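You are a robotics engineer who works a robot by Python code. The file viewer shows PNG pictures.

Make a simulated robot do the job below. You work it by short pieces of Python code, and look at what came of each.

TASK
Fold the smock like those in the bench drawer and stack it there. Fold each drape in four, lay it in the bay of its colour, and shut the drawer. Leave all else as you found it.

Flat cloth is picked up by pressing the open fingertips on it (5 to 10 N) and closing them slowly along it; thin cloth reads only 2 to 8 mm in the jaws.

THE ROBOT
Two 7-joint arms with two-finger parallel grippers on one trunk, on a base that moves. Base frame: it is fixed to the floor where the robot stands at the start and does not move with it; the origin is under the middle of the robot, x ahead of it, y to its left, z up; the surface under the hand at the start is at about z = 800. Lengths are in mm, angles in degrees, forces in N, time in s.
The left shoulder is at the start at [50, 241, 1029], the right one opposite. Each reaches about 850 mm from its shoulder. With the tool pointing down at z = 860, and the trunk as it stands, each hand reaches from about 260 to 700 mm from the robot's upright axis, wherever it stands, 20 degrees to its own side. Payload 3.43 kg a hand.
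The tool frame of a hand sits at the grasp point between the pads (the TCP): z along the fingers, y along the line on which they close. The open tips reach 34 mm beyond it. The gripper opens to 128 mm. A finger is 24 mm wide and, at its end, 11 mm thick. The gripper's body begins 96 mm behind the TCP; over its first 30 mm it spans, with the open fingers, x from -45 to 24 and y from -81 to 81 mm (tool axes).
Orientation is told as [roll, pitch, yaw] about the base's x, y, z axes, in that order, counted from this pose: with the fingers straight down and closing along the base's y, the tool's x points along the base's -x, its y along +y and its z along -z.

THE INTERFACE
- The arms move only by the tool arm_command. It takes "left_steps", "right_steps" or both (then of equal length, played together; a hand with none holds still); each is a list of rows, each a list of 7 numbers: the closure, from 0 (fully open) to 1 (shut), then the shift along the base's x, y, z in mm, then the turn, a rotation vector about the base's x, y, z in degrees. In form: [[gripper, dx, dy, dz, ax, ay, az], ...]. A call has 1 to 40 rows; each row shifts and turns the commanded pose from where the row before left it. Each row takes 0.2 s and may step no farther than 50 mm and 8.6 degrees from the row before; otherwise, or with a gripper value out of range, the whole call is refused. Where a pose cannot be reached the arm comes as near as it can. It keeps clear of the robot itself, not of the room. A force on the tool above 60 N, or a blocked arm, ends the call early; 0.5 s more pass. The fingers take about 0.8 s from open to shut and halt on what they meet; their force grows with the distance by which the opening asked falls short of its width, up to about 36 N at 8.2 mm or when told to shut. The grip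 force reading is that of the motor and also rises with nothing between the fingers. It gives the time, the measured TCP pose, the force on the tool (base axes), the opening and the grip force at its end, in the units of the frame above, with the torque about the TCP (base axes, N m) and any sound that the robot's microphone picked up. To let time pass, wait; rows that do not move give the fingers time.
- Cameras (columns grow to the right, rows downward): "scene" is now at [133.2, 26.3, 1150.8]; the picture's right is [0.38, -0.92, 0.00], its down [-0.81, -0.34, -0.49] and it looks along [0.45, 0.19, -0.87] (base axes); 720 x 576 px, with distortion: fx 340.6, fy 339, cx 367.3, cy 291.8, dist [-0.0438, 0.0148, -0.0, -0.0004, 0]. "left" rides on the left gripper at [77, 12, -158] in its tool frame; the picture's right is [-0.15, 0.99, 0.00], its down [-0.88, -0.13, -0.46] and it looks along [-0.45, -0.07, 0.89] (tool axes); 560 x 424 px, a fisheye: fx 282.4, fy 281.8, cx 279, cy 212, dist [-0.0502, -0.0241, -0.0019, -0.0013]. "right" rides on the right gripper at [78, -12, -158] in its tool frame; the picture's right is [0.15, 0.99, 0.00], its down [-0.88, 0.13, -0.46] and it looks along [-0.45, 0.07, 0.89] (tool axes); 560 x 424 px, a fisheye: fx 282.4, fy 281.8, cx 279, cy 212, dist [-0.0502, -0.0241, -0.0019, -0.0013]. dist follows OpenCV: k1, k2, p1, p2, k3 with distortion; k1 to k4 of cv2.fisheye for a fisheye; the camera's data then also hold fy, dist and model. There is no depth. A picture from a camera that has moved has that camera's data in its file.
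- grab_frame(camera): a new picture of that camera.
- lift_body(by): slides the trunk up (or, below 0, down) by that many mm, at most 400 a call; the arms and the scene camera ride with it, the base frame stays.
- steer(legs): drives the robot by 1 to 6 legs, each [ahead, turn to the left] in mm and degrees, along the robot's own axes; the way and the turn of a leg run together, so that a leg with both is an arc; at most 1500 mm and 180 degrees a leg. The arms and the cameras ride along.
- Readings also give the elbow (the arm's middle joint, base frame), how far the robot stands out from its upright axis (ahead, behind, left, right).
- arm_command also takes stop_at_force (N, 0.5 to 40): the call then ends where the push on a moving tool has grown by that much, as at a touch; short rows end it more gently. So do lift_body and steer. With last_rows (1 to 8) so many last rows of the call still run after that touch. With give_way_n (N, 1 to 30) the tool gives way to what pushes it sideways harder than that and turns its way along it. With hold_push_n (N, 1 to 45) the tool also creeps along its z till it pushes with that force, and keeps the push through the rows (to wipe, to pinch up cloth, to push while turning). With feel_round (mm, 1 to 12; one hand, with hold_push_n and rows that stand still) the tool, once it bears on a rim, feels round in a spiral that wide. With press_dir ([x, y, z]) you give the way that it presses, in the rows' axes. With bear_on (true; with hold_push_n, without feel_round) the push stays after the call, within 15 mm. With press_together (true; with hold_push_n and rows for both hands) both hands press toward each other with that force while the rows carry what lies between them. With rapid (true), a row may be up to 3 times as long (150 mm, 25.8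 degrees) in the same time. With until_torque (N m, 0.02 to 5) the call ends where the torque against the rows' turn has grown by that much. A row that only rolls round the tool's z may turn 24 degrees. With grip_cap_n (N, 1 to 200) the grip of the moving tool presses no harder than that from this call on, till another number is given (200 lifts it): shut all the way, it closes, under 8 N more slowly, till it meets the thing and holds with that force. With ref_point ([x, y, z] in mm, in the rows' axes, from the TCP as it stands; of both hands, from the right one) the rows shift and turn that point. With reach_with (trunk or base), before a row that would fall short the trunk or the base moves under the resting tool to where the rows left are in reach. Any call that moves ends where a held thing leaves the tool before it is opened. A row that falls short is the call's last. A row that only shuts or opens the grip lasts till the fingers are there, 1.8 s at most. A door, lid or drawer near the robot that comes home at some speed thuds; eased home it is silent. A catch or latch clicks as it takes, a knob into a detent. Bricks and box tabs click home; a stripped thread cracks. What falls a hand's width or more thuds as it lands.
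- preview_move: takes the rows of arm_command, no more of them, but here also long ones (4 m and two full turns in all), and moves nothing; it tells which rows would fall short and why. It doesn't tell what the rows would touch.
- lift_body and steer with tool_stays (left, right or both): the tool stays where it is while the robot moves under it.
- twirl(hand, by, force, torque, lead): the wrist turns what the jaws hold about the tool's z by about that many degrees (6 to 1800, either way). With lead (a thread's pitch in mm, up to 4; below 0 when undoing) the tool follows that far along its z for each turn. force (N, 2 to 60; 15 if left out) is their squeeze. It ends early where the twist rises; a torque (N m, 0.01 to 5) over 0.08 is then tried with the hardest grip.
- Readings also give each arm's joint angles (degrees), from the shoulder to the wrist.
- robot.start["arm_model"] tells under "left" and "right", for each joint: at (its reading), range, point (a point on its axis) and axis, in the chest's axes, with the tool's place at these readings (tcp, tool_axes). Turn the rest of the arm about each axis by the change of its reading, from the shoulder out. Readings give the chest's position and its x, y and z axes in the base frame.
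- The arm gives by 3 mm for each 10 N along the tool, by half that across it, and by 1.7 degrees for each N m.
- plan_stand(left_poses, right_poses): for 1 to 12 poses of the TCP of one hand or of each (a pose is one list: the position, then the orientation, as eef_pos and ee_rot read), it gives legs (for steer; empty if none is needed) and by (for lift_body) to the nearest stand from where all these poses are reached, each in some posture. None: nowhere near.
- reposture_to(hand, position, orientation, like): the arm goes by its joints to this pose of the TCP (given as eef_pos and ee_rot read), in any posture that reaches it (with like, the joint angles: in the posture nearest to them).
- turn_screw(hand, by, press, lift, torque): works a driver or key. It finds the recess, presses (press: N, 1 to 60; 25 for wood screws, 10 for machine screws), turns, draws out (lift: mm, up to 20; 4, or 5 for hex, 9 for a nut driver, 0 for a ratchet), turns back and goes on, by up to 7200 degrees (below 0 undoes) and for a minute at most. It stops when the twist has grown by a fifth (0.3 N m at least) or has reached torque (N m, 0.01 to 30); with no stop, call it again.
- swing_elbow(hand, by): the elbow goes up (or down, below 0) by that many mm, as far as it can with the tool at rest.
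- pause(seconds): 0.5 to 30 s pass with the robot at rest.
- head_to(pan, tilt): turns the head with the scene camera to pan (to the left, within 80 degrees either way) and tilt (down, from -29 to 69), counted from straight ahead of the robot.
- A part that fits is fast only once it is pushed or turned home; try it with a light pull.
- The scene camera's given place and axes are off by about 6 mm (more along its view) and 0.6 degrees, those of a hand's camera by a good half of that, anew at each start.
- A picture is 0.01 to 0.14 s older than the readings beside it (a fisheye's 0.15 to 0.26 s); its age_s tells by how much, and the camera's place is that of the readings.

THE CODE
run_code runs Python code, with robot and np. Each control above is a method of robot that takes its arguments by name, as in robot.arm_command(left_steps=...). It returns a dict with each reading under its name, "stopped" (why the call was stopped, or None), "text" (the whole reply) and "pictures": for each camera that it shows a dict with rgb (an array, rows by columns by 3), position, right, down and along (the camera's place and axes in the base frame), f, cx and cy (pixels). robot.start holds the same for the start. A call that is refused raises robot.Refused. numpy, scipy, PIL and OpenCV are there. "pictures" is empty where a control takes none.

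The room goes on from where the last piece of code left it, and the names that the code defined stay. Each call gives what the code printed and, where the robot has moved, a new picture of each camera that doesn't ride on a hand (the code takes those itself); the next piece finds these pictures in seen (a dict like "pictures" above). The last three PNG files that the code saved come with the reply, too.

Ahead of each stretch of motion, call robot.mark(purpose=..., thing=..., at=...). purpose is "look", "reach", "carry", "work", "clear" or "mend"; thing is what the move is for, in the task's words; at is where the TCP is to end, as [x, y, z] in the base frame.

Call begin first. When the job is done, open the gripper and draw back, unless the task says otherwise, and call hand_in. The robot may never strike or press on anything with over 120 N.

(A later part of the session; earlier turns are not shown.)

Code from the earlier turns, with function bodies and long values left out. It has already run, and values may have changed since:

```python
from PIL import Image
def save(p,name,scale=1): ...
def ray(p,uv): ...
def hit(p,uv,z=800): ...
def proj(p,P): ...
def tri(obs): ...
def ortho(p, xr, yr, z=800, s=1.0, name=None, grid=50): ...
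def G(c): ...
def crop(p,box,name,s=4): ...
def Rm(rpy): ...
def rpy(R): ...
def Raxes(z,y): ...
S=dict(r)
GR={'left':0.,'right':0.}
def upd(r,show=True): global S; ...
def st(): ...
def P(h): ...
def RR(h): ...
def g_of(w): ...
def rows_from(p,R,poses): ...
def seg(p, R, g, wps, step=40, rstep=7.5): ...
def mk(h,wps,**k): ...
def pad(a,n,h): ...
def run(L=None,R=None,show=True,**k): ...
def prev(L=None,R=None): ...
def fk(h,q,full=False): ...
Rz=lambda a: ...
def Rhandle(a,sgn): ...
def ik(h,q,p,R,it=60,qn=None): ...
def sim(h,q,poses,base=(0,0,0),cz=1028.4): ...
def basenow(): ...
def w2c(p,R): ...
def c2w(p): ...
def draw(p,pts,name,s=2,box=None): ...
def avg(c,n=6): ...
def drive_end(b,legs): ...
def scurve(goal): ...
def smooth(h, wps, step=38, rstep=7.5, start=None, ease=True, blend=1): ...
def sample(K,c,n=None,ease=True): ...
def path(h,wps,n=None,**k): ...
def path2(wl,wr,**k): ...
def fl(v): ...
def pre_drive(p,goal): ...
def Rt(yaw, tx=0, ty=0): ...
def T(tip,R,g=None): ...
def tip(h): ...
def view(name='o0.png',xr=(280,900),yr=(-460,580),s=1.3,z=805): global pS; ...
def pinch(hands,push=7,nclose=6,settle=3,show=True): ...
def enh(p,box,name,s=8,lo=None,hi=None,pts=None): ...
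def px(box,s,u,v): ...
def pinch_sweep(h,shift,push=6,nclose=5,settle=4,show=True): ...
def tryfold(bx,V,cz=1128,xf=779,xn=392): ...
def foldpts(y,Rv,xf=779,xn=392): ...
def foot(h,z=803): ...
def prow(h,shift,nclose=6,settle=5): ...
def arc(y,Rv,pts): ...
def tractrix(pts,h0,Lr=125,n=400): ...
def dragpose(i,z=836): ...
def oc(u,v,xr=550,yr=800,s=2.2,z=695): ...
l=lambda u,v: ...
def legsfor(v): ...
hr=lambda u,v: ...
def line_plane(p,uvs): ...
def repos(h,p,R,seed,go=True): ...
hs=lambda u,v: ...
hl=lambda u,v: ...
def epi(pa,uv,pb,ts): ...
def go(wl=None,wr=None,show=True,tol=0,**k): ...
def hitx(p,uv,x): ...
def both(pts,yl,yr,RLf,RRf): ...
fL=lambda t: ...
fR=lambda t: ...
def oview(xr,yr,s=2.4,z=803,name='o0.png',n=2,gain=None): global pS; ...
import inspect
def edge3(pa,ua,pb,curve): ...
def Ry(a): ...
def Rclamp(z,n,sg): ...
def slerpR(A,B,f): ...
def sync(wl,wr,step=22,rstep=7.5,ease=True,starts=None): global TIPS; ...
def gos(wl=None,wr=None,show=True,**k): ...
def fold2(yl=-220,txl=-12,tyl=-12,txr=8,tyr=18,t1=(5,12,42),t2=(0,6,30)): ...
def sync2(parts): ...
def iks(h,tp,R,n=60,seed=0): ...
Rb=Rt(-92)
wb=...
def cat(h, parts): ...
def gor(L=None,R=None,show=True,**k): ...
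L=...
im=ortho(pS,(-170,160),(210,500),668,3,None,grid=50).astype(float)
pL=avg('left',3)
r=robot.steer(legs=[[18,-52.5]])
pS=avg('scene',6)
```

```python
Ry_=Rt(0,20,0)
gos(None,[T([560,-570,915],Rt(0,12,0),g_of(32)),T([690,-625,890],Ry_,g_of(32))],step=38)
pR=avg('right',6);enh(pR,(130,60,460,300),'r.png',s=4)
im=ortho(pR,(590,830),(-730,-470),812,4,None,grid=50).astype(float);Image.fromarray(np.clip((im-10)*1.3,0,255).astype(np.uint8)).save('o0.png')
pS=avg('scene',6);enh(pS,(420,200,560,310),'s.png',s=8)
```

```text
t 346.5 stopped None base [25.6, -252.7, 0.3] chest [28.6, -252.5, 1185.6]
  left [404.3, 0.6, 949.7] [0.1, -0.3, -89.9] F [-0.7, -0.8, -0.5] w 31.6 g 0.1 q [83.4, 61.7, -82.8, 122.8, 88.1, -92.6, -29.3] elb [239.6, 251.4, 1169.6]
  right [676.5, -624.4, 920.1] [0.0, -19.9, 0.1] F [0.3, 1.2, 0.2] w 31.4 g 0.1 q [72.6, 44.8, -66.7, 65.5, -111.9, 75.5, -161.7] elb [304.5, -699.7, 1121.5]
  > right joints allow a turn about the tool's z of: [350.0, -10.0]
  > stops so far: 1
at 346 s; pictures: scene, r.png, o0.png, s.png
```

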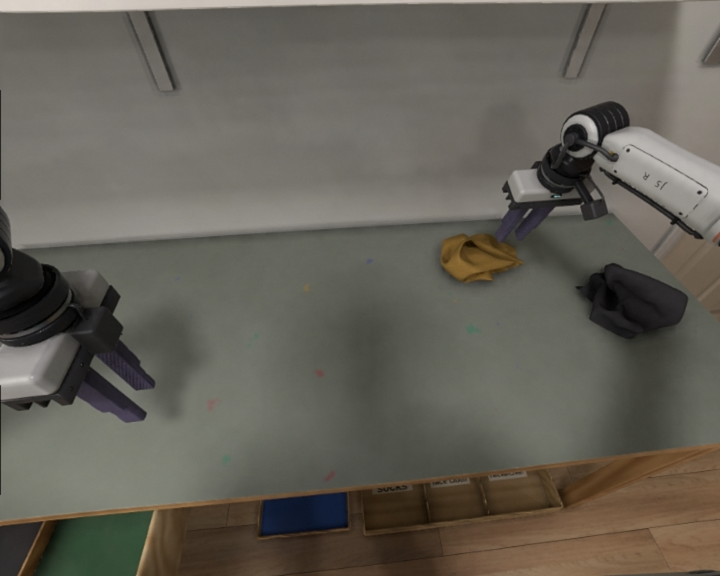

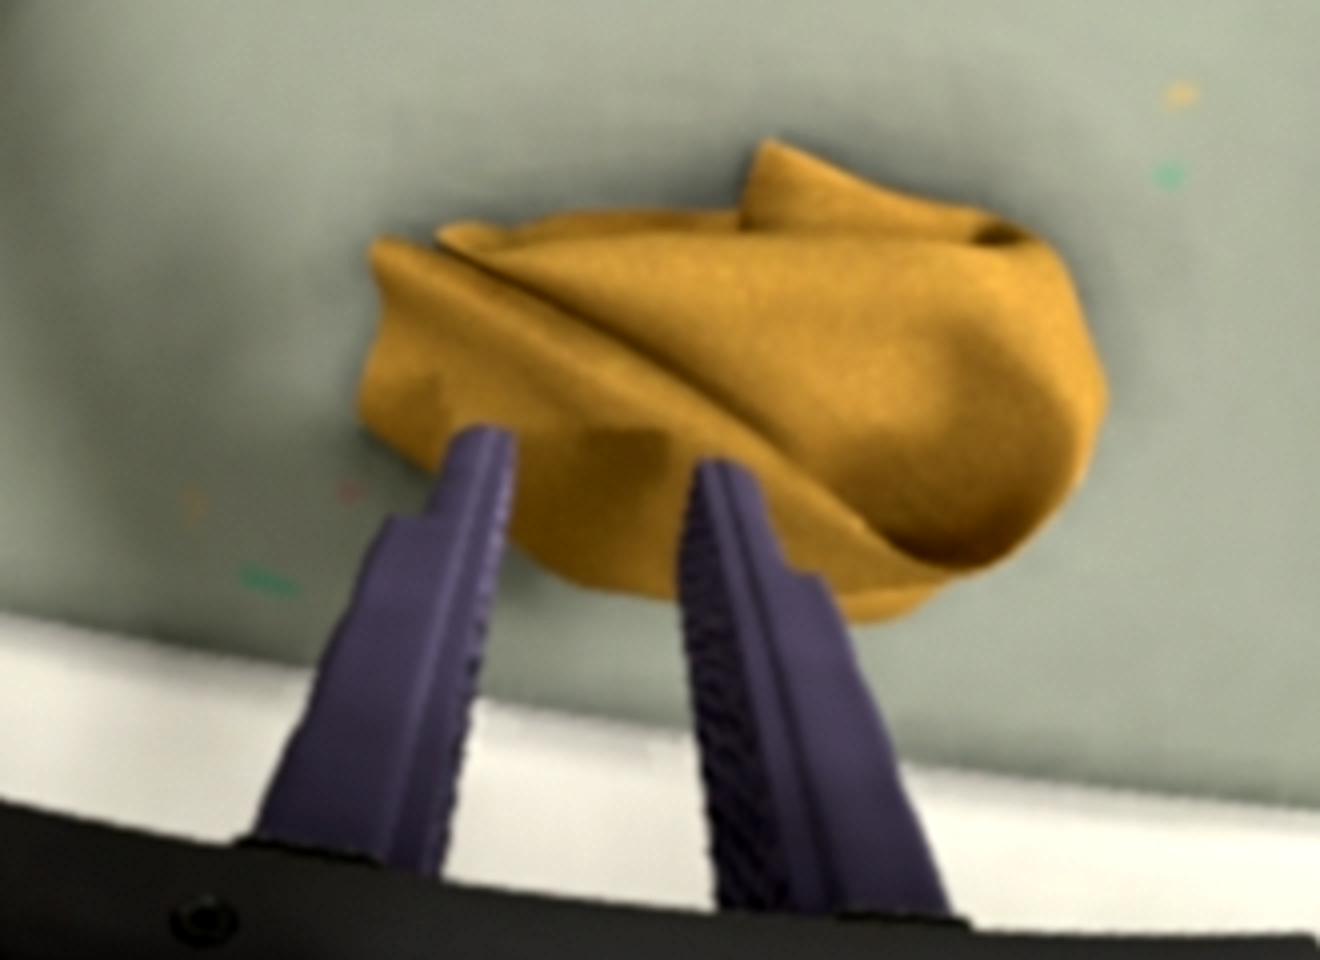

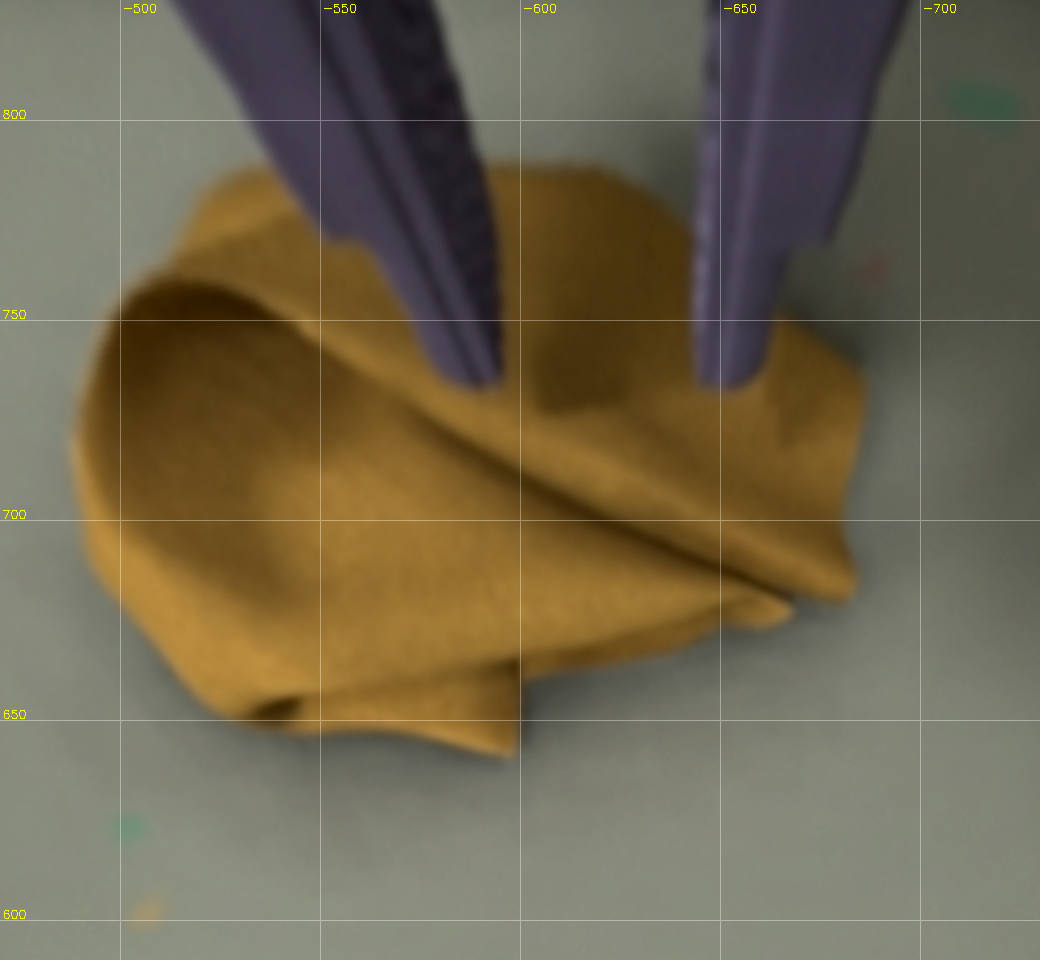

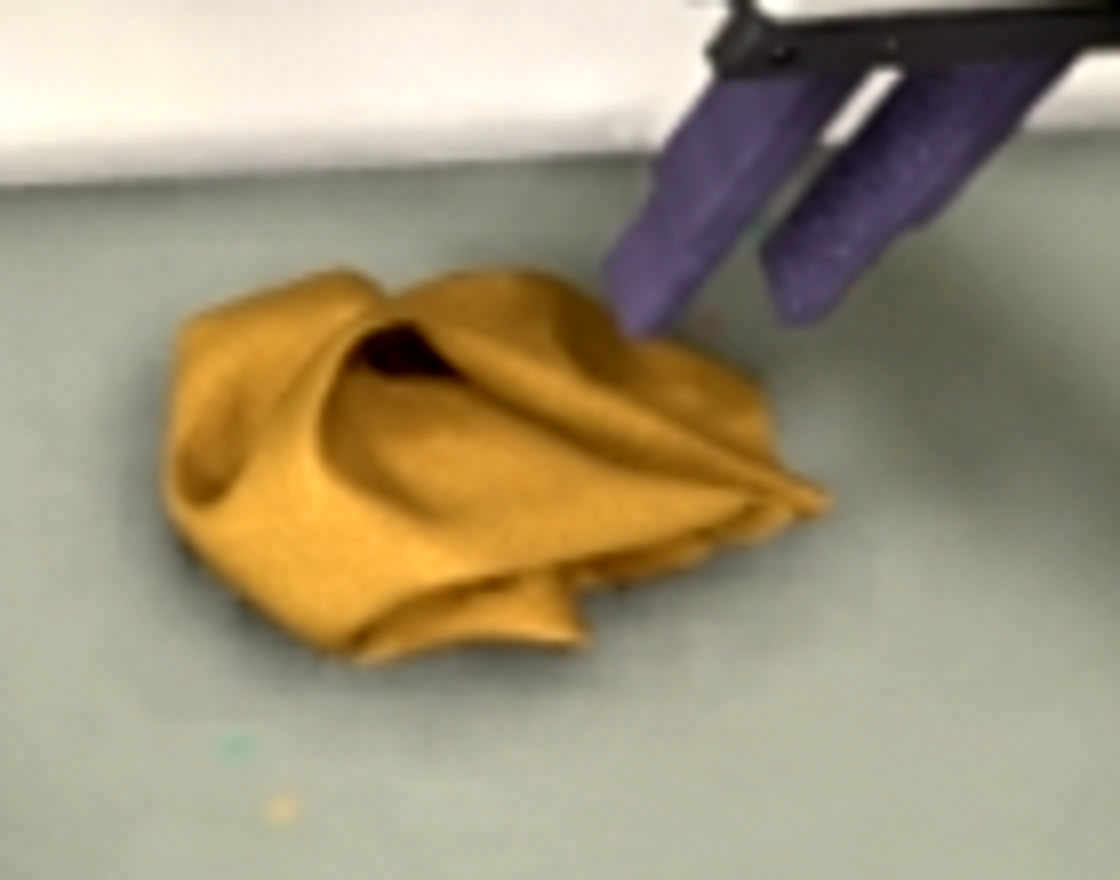

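```python
print(tri([(pS,(420+588/8,200+642/8)),(pR,(130+768/4,60+140/4))]))
Ry_=Rt(0,8,0)
robot.mark(purpose='reach',thing='yellow drape',at=[642,-579,870])
gos(None,[T([655,-592,862],Rt(0,12,0),g_of(28)),T([645,-580,836],Ry_,g_of(28))],step=20)
pR=avg('right',8);enh(pR,(200,90,400,260),'r.png',s=6,pts=foot('right',805))
im=ortho(pR,(610,720),(-690,-520),808,7,None,grid=20).astype(float);Image.fromarray(np.clip((im-10)*1.4,0,255).astype(np.uint8)).save('o0.png')
```

```text
(array([ 642.3, -597. ,  806.6]), [1.2, 1.2])
t 348.4 stopped None base [25.6, -252.7, 0.3] chest [28.5, -252.5, 1185.6]
  left [404.2, 0.6, 949.7] [0.1, -0.3, -89.9] F [0.1, 0.5, 0.0] w 31.6 g 0.1 q [83.4, 61.7, -82.8, 122.8, 88.1, -92.6, -29.3] elb [239.6, 251.4, 1169.6]
  right [640.2, -577.5, 872.1] [-0.1, -8.1, 0.2] F [-0.2, -0.5, -0.4] w 28.0 g 0.0 q [71.0, 39.0, -69.9, 63.3, -109.8, 82.8, -157.9] elb [320.5, -671.8, 1110.1]
  > right joints allow a turn about the tool's z of: [350.0, -10.0]
  > stops so far: 1
at 348 s; pictures: scene, r.png, o0.png
```

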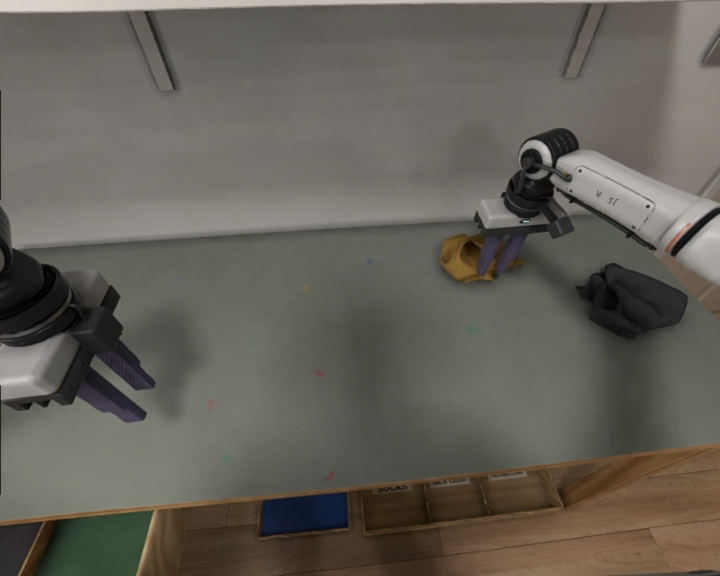

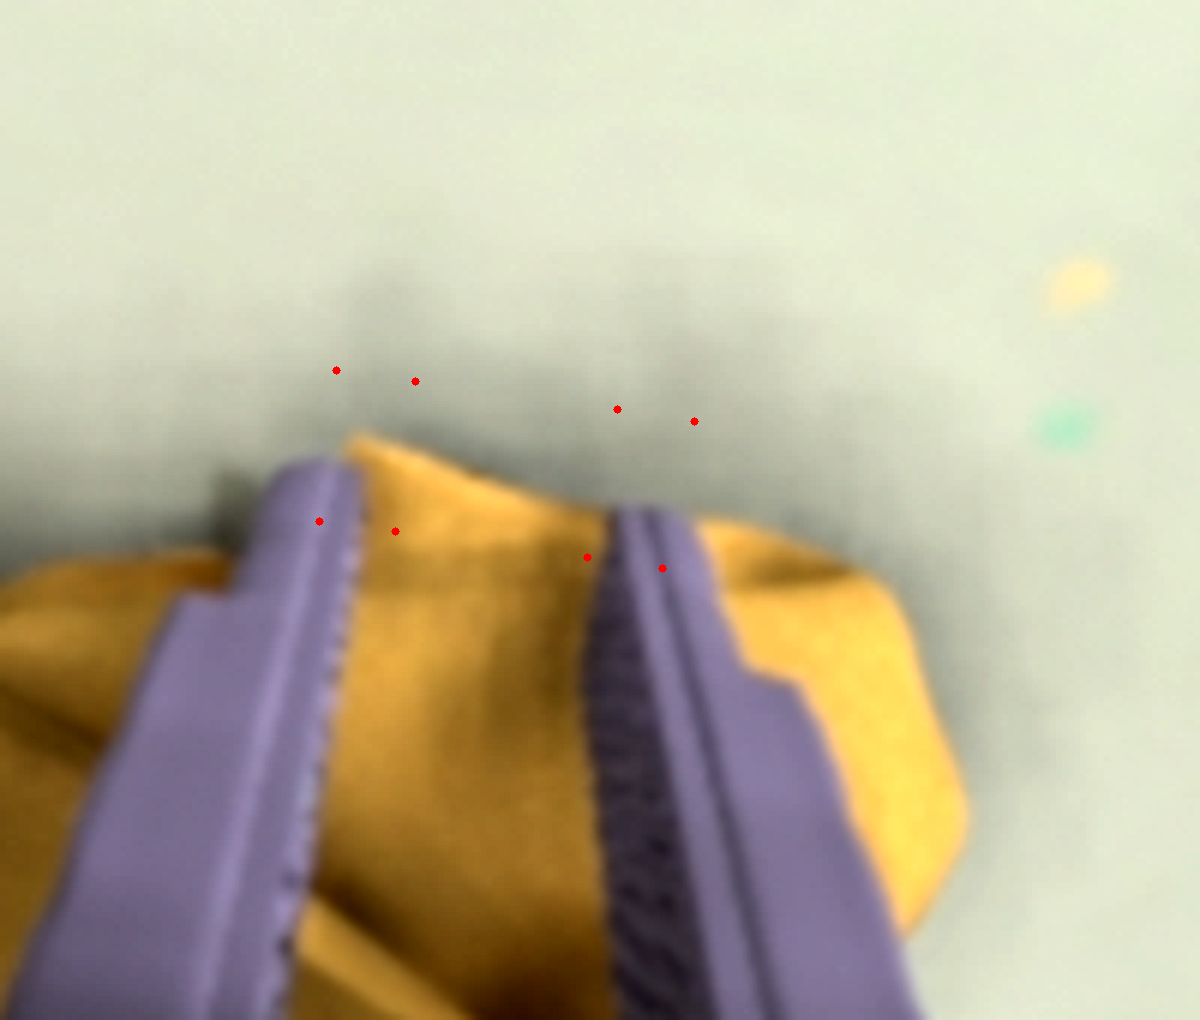

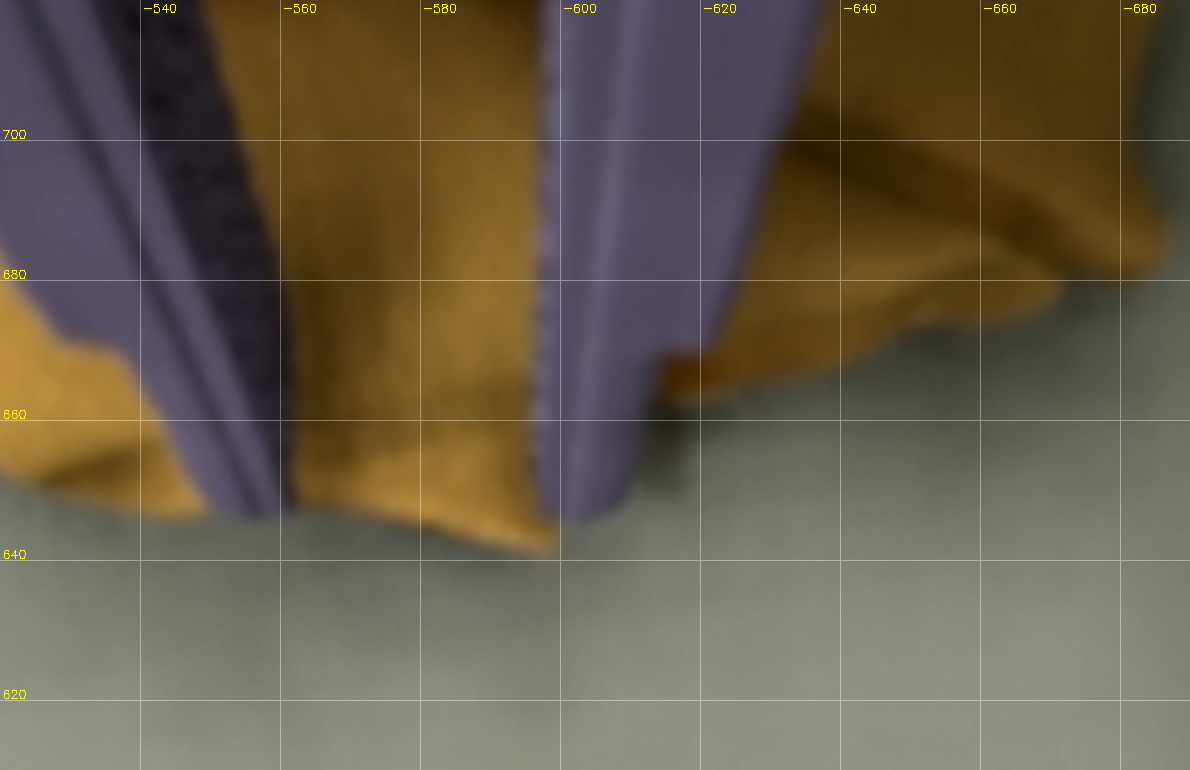

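```python
Ry_=Rt(0,4,0)
ok=gos(None,[T([651,-577,807],Ry_,g_of(27))],step=12,show=False)
if ok:
    pinch('right',push=7,nclose=6,settle=3)
    print(tip('right'))
pR=avg('right',3);enh(pR,(200,90,400,260),'r.png',s=5)
w=[T([630,-570,870],Rt(0,12,0),1),T([540,-500,1030],Rt(0,30,0),1),T([440,-400,1200],Rt(0,42,0),1)]
prev(R=sync(None,w,step=40)[1])
```

```text
t 353.5 stopped None base [25.6, -252.7, 0.3] chest [27.9, -252.2, 1185.6]
  left [403.8, 0.8, 949.9] [0.2, -0.3, -89.9] F [-0.3, -0.1, 0.1] w 31.6 g 0.1 q [83.4, 61.7, -82.8, 122.8, 88.1, -92.6, -29.3] elb [239.6, 251.4, 1169.6]
  right [651.0, -576.1, 835.7] [0.2, -4.1, 0.0] F [-0.6, -0.8, 6.1] w 1.6 g 36.3 q [70.7, 31.3, -71.0, 48.0, -108.7, 81.3, -164.9] elb [342.3, -637.3, 1104.3]
  > right joints allow a turn about the tool's z of: [350.0, 0.0]
  > stops so far: 1
[ 653.4308983  -575.98131785  801.78721999]
15 rows: every row is in reach
at 354 s; pictures: scene, r.png
```

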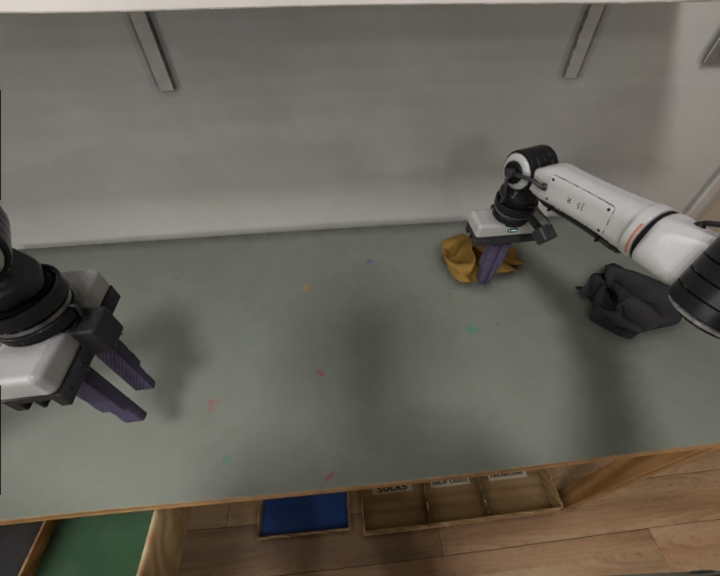

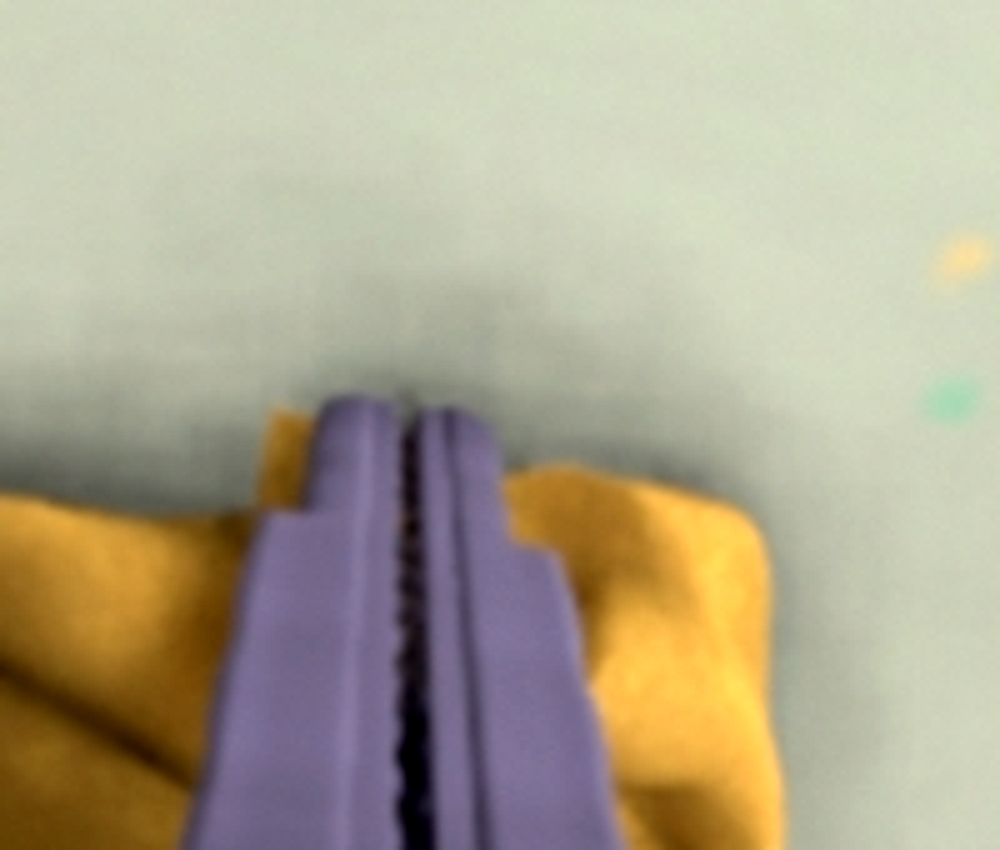

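```python
robot.mark(purpose='work',thing='yellow drape',at=fl(w[-1][0]))
gos(None,w,step=36)
pS=avg('scene',4);Image.fromarray(pS['rgb']).resize((1440,1152),Image.BICUBIC).save('s.png')
pR=avg('right',3);enh(pR,(0,0,560,424),'r.png',s=2)
pL=avg('left',3);enh(pL,(0,0,560,424),'l.png',s=2)
```

```text
t 357.2 stopped None base [25.6, -252.7, 0.3] chest [28.5, -252.7, 1185.5]
  left [404.2, 0.5, 949.8] [0.1, -0.3, -89.9] F [0.2, 0.5, -0.3] w 31.6 g 0.1 q [83.4, 61.7, -82.8, 122.8, 88.2, -92.6, -29.3] elb [239.6, 251.4, 1169.6]
  right [420.9, -400.4, 1223.4] [0.6, -41.7, -0.8] F [-0.1, -0.3, 0.0] w 1.6 g 36.9 q [124.7, 43.4, -74.3, 129.4, -86.9, 101.9, -93.5] elb [273.1, -694.0, 1328.1]
  > right joints allow a turn about the tool's z of: [260.0, -70.0]
  > stops so far: 1
at 359 s; pictures: scene, s.png, r.png, l.png
```

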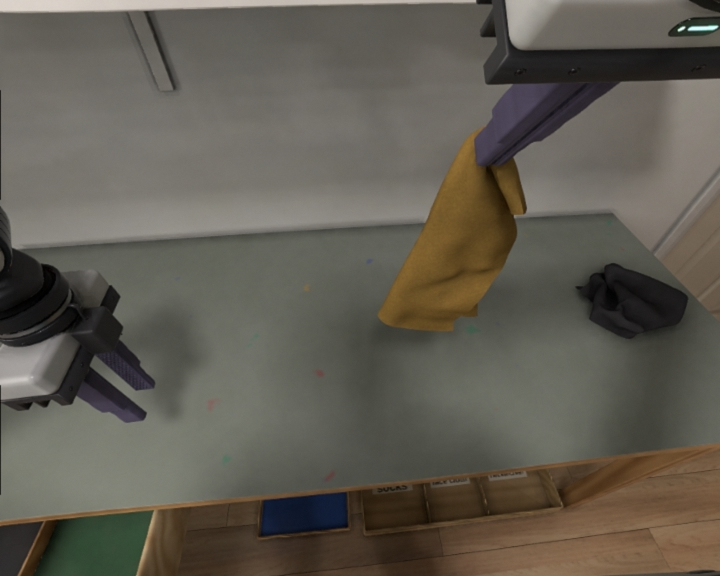

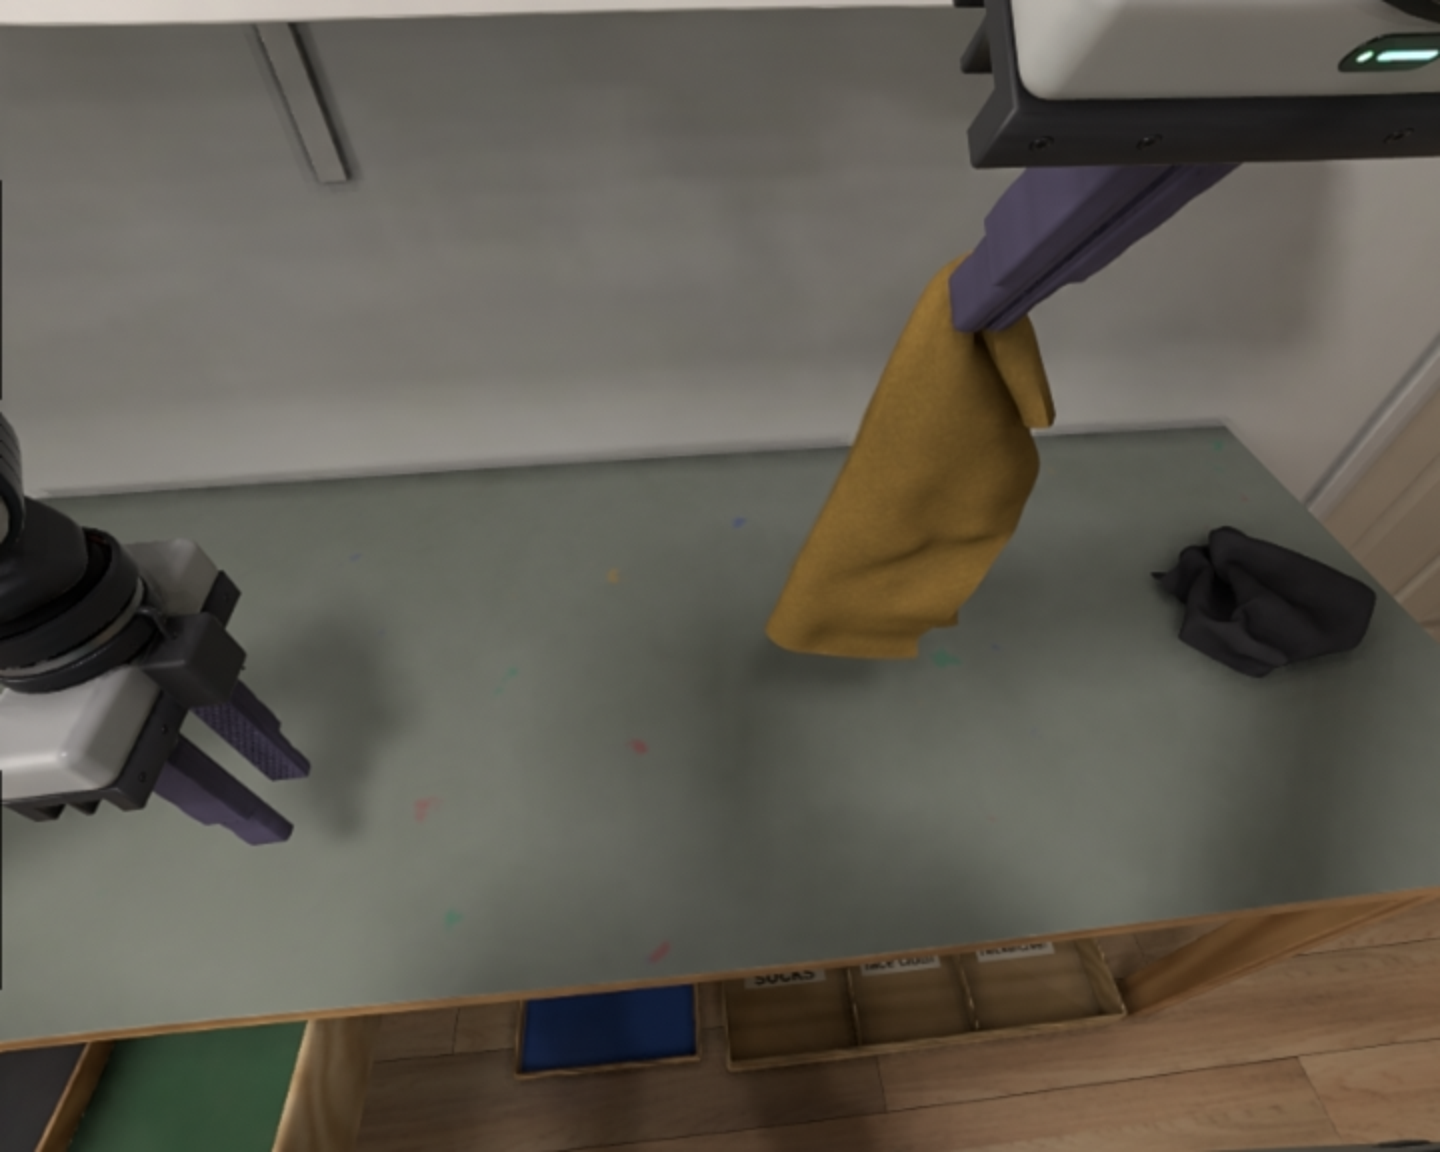

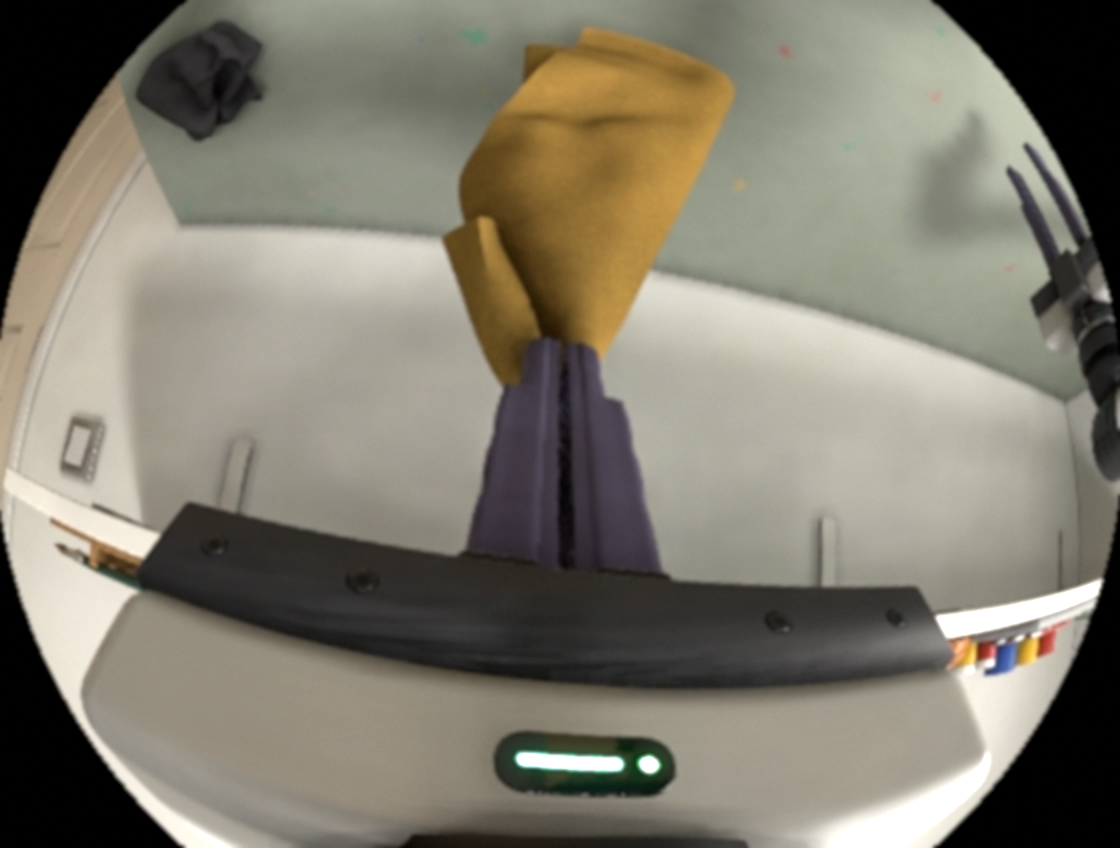

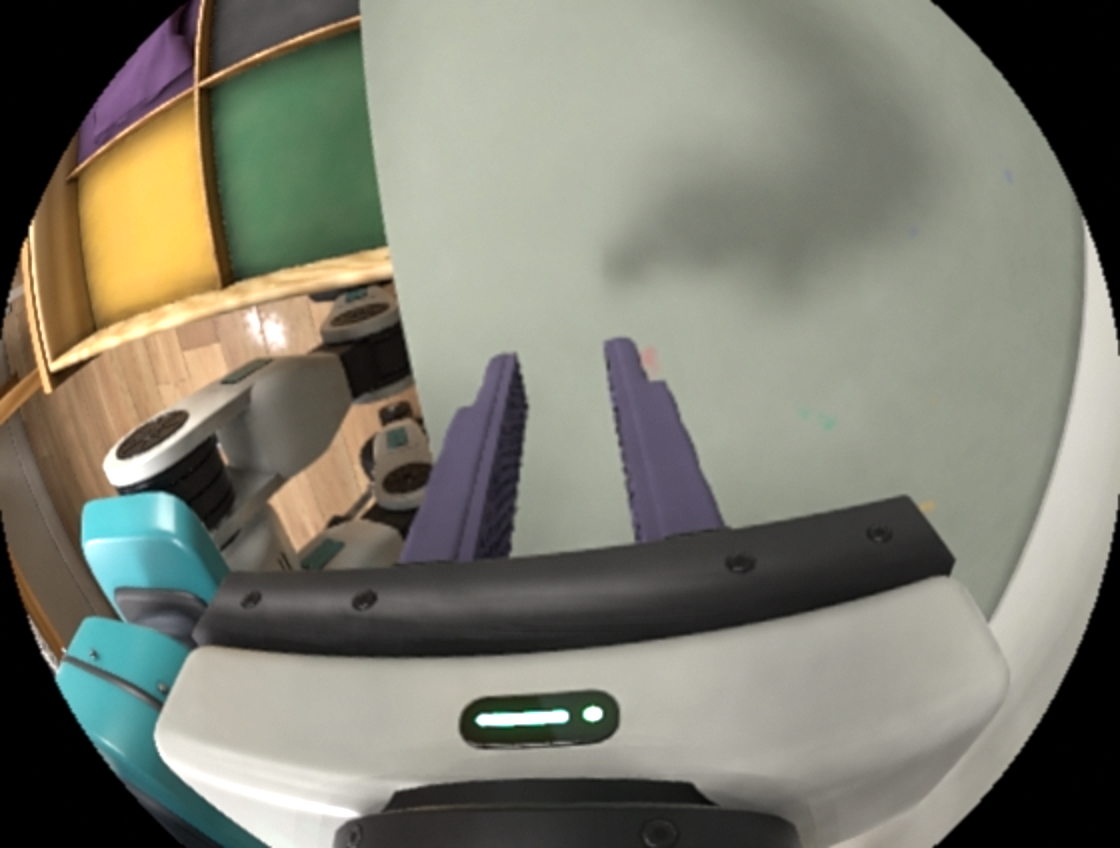

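```python
t=tip('right');print(t)
for nm,a,b in [('foldbot',(383.5,315.5),(367,46)),('c1',(459,328.5),(292,14)),('c2',(478.5,312.5),(263,23)),('bulge',(520,232),(230,92)),('flapA',(527,209),(222,119)),('flapB',(518,214),(242,108)),('kink',(507,268),(247,60))]:
    q,e=tri([(pS,a),(pR,b)]);print(nm,q.round(),e,'dist',np.linalg.norm(q-t).round())
pS=avg('scene',8);enh(pS,(370,110,540,340),'s.png',s=5,hi=130)
pR=avg('right',8);enh(pR,(210,0,380,200),'r.png',s=6)
```

```text
[ 443.51935844 -400.35977098 1198.01569372]
foldbot [ 428. -317. 1001.] [0.4, 0.4] dist 214.0
c1 [ 414. -411.  980.] [1.2, 1.2] dist 220.0
c2 [ 433. -443.  982.] [0.4, 0.4] dist 221.0
bulge [ 435. -455. 1112.] [2.0, 2.0] dist 103.0
flapA [ 442. -457. 1137.] [3.6, 3.6] dist 84.0
flapB [ 425. -439. 1140.] [0.7, 0.7] dist 72.0
kink [ 422. -447. 1075.] [3.2, 3.2] dist 133.0
at 359 s; pictures: s.png, r.png
```

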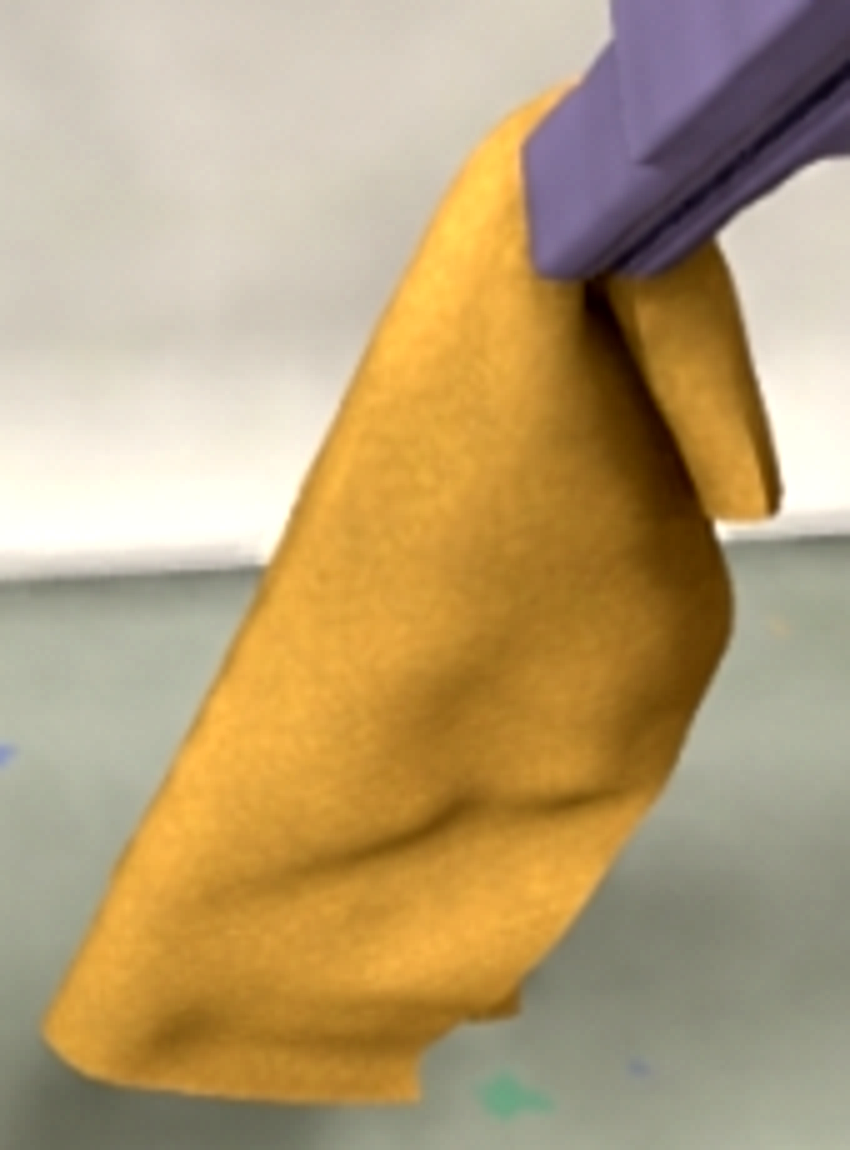

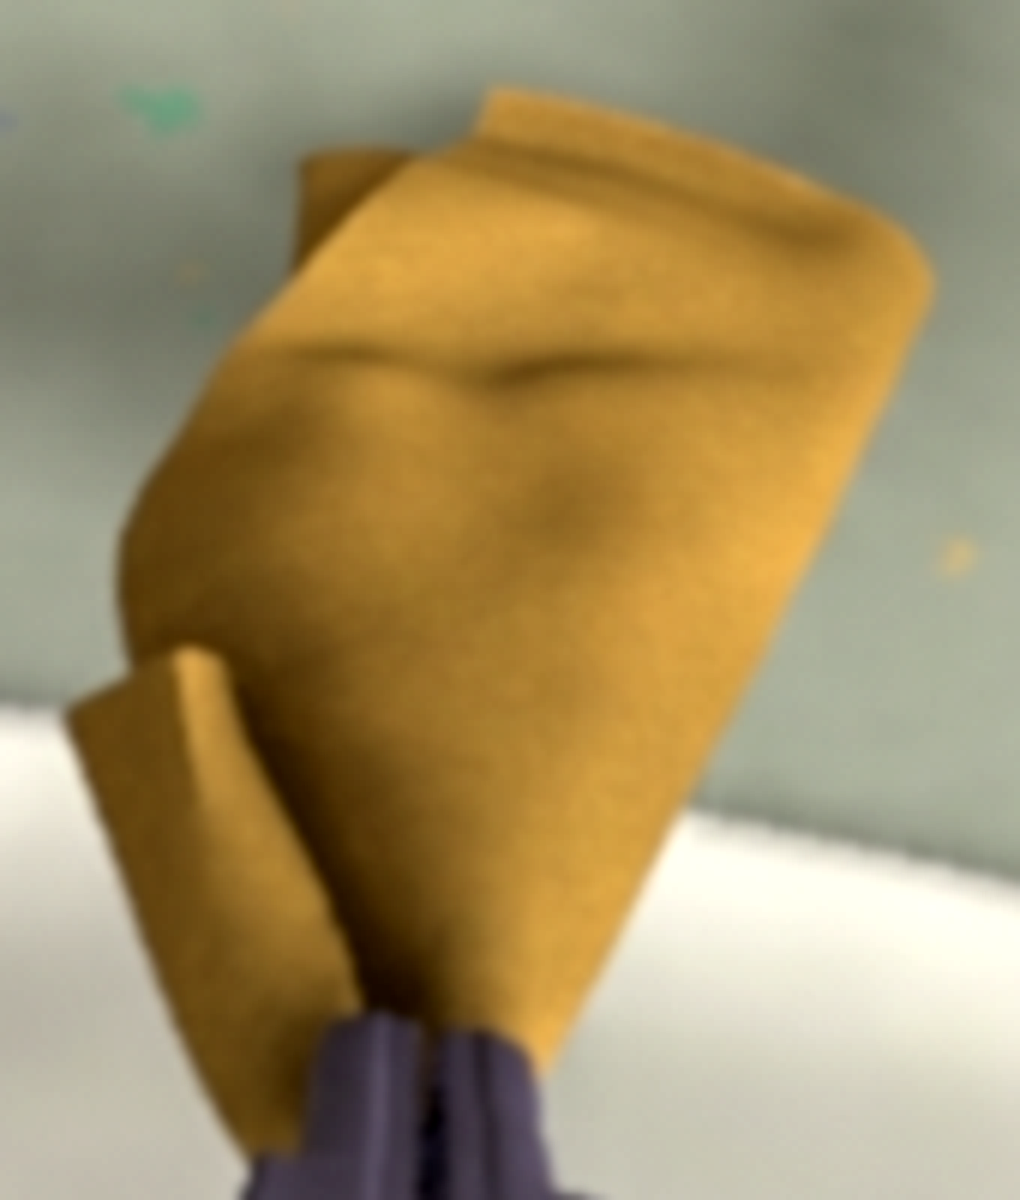

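```python
robot.mark(purpose='reach',thing='yellow drape',at=[450,-130,1000])
gos([T([455,-150,975],Rt(-90,0,-58),g_of(32))],None,step=38)
pL=avg('left',6);enh(pL,(100,0,460,300),'l.png',s=4)
```

```text
t 361.9 stopped None base [25.6, -252.7, 0.3] chest [28.5, -252.4, 1185.4]
  left [457.1, -119.5, 990.8] [0.0, -58.2, -89.9] F [0.4, -0.6, -1.0] w 31.6 g 0.0 q [63.6, 64.1, -70.2, 106.5, 129.3, -56.1, -66.6] elb [213.6, 262.2, 1126.4]
  right [421.2, -400.1, 1223.3] [0.4, -41.6, -0.7] F [-0.2, 0.9, -0.2] w 1.6 g 35.7 q [124.6, 43.4, -74.3, 129.4, -87.0, 101.9, -93.6] elb [273.1, -693.2, 1326.8]
  > left joints allow a turn about the tool's z of: [110.0, -260.0]
  > stops so far: 1
at 362 s; pictures: scene, l.png
```

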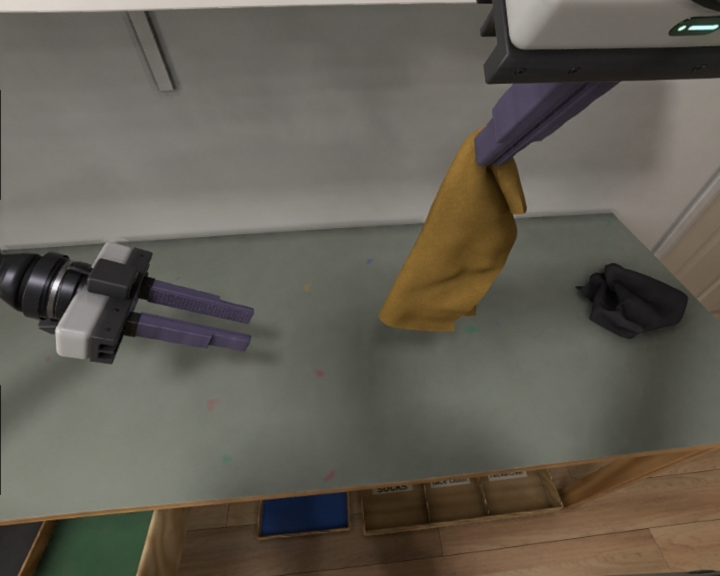

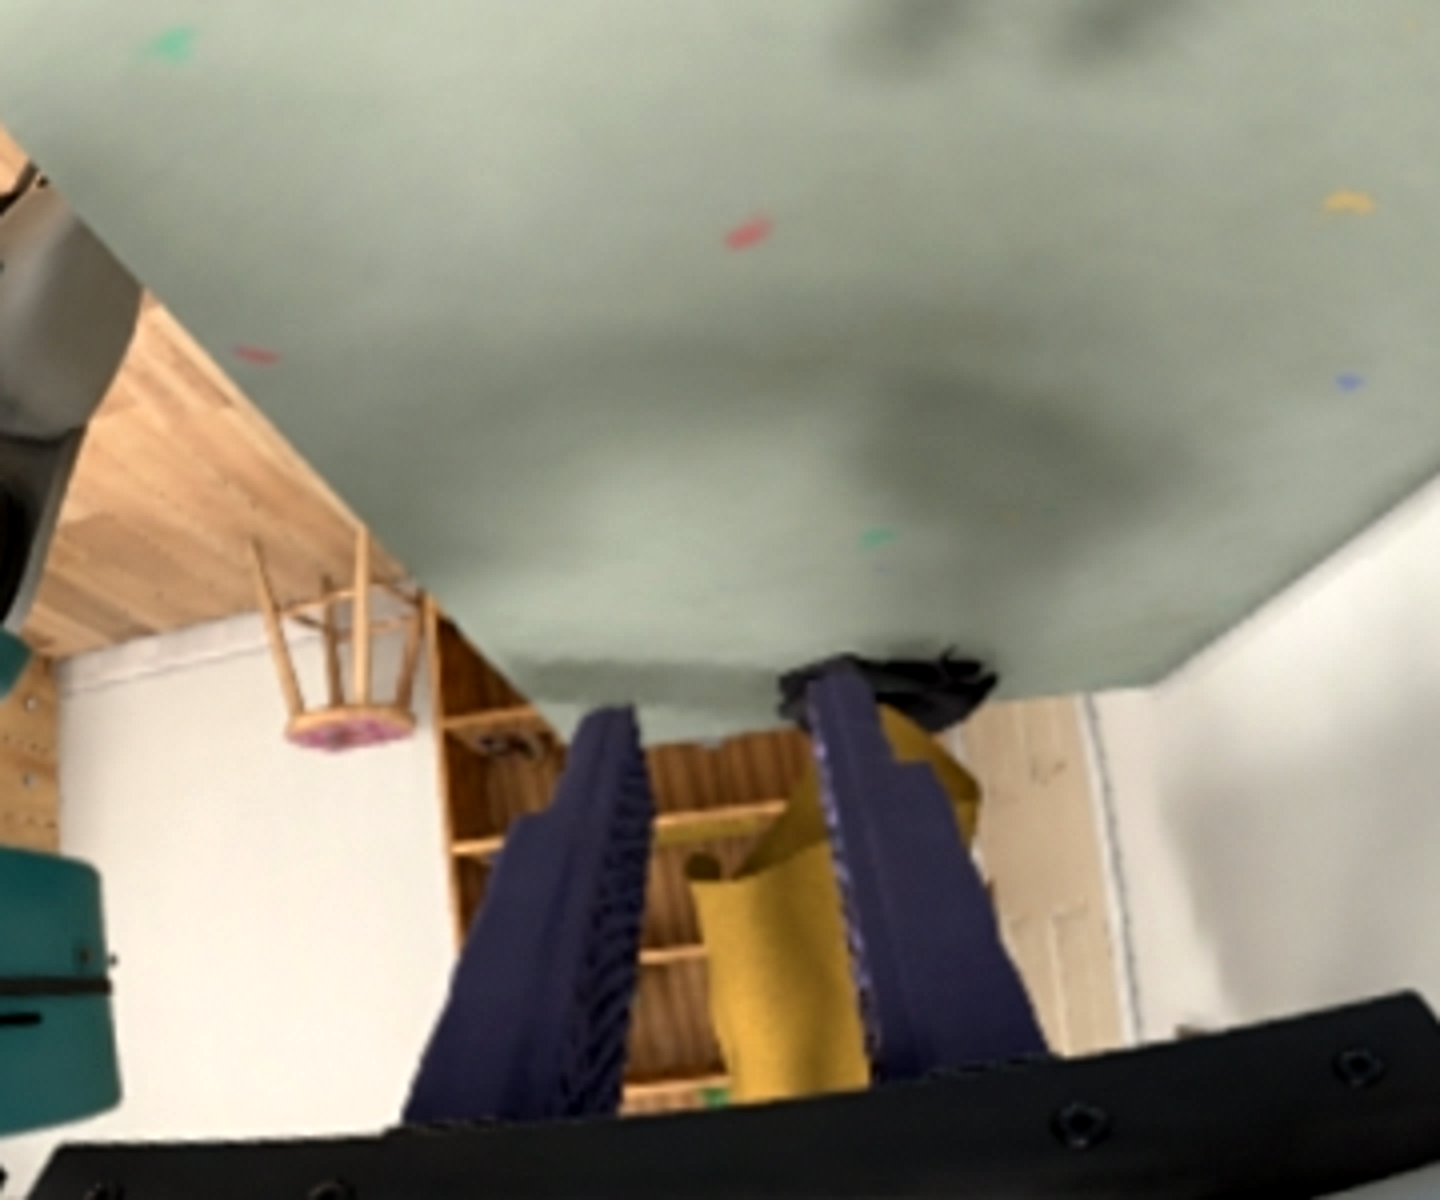

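```python
wr=[T([450,-300,1185],Rt(-45,28,8),1),T([460,-190,1150],Rt(-90,15,12),1),T([460,-200,1115],Rt(-90,15,10),1),T([460,-290,1020],Rt(-90,12,5),1),T([460,-410,910],Rt(-90,8,0),1),T([460,-500,840],Rt(-90,4,0),1),T([460,-545,822],Rt(-90,0,0),1)]
hl=T([440,30,900],Rt(-90,0,-10),g_of(32))
wl=[T([445,-20,935],Rt(-90,0,-35),g_of(32)),hl,hl,hl,hl,hl,hl]
robot.mark(purpose='work',thing='yellow drape',at=fl(wr[-1][0]))
gos(wl,wr,step=32)
oview((280,720),(-640,-60),s=2.2,z=808,n=4,gain=1.5)
pR=avg('right',3);enh(pR,(0,0,560,424),'r.png',s=2)
```

```text
t 368.5 stopped None base [25.6, -252.7, 0.3] chest [28.5, -252.5, 1186.1]
  left [437.9, 34.1, 934.9] [-0.2, -9.8, -89.8] F [-0.4, -0.6, -0.5] w 31.6 g 0.1 q [75.5, 67.6, -76.6, 112.5, 92.0, -85.4, -46.2] elb [207.6, 267.6, 1157.2]
  right [454.3, -546.1, 854.4] [0.2, -0.2, -89.6] F [0.2, 0.9, -1.3] w 1.6 g 35.8 q [90.0, 59.9, -107.9, 108.4, -96.1, 73.0, -40.5] elb [252.3, -752.7, 1179.7]
  > left joints allow a turn about the tool's z of: [120.0, -210.0]
  > right joints allow a turn about the tool's z of: [210.0, -130.0]
  > stops so far: 1
at 369 s; pictures: scene, o0.png, r.png
```

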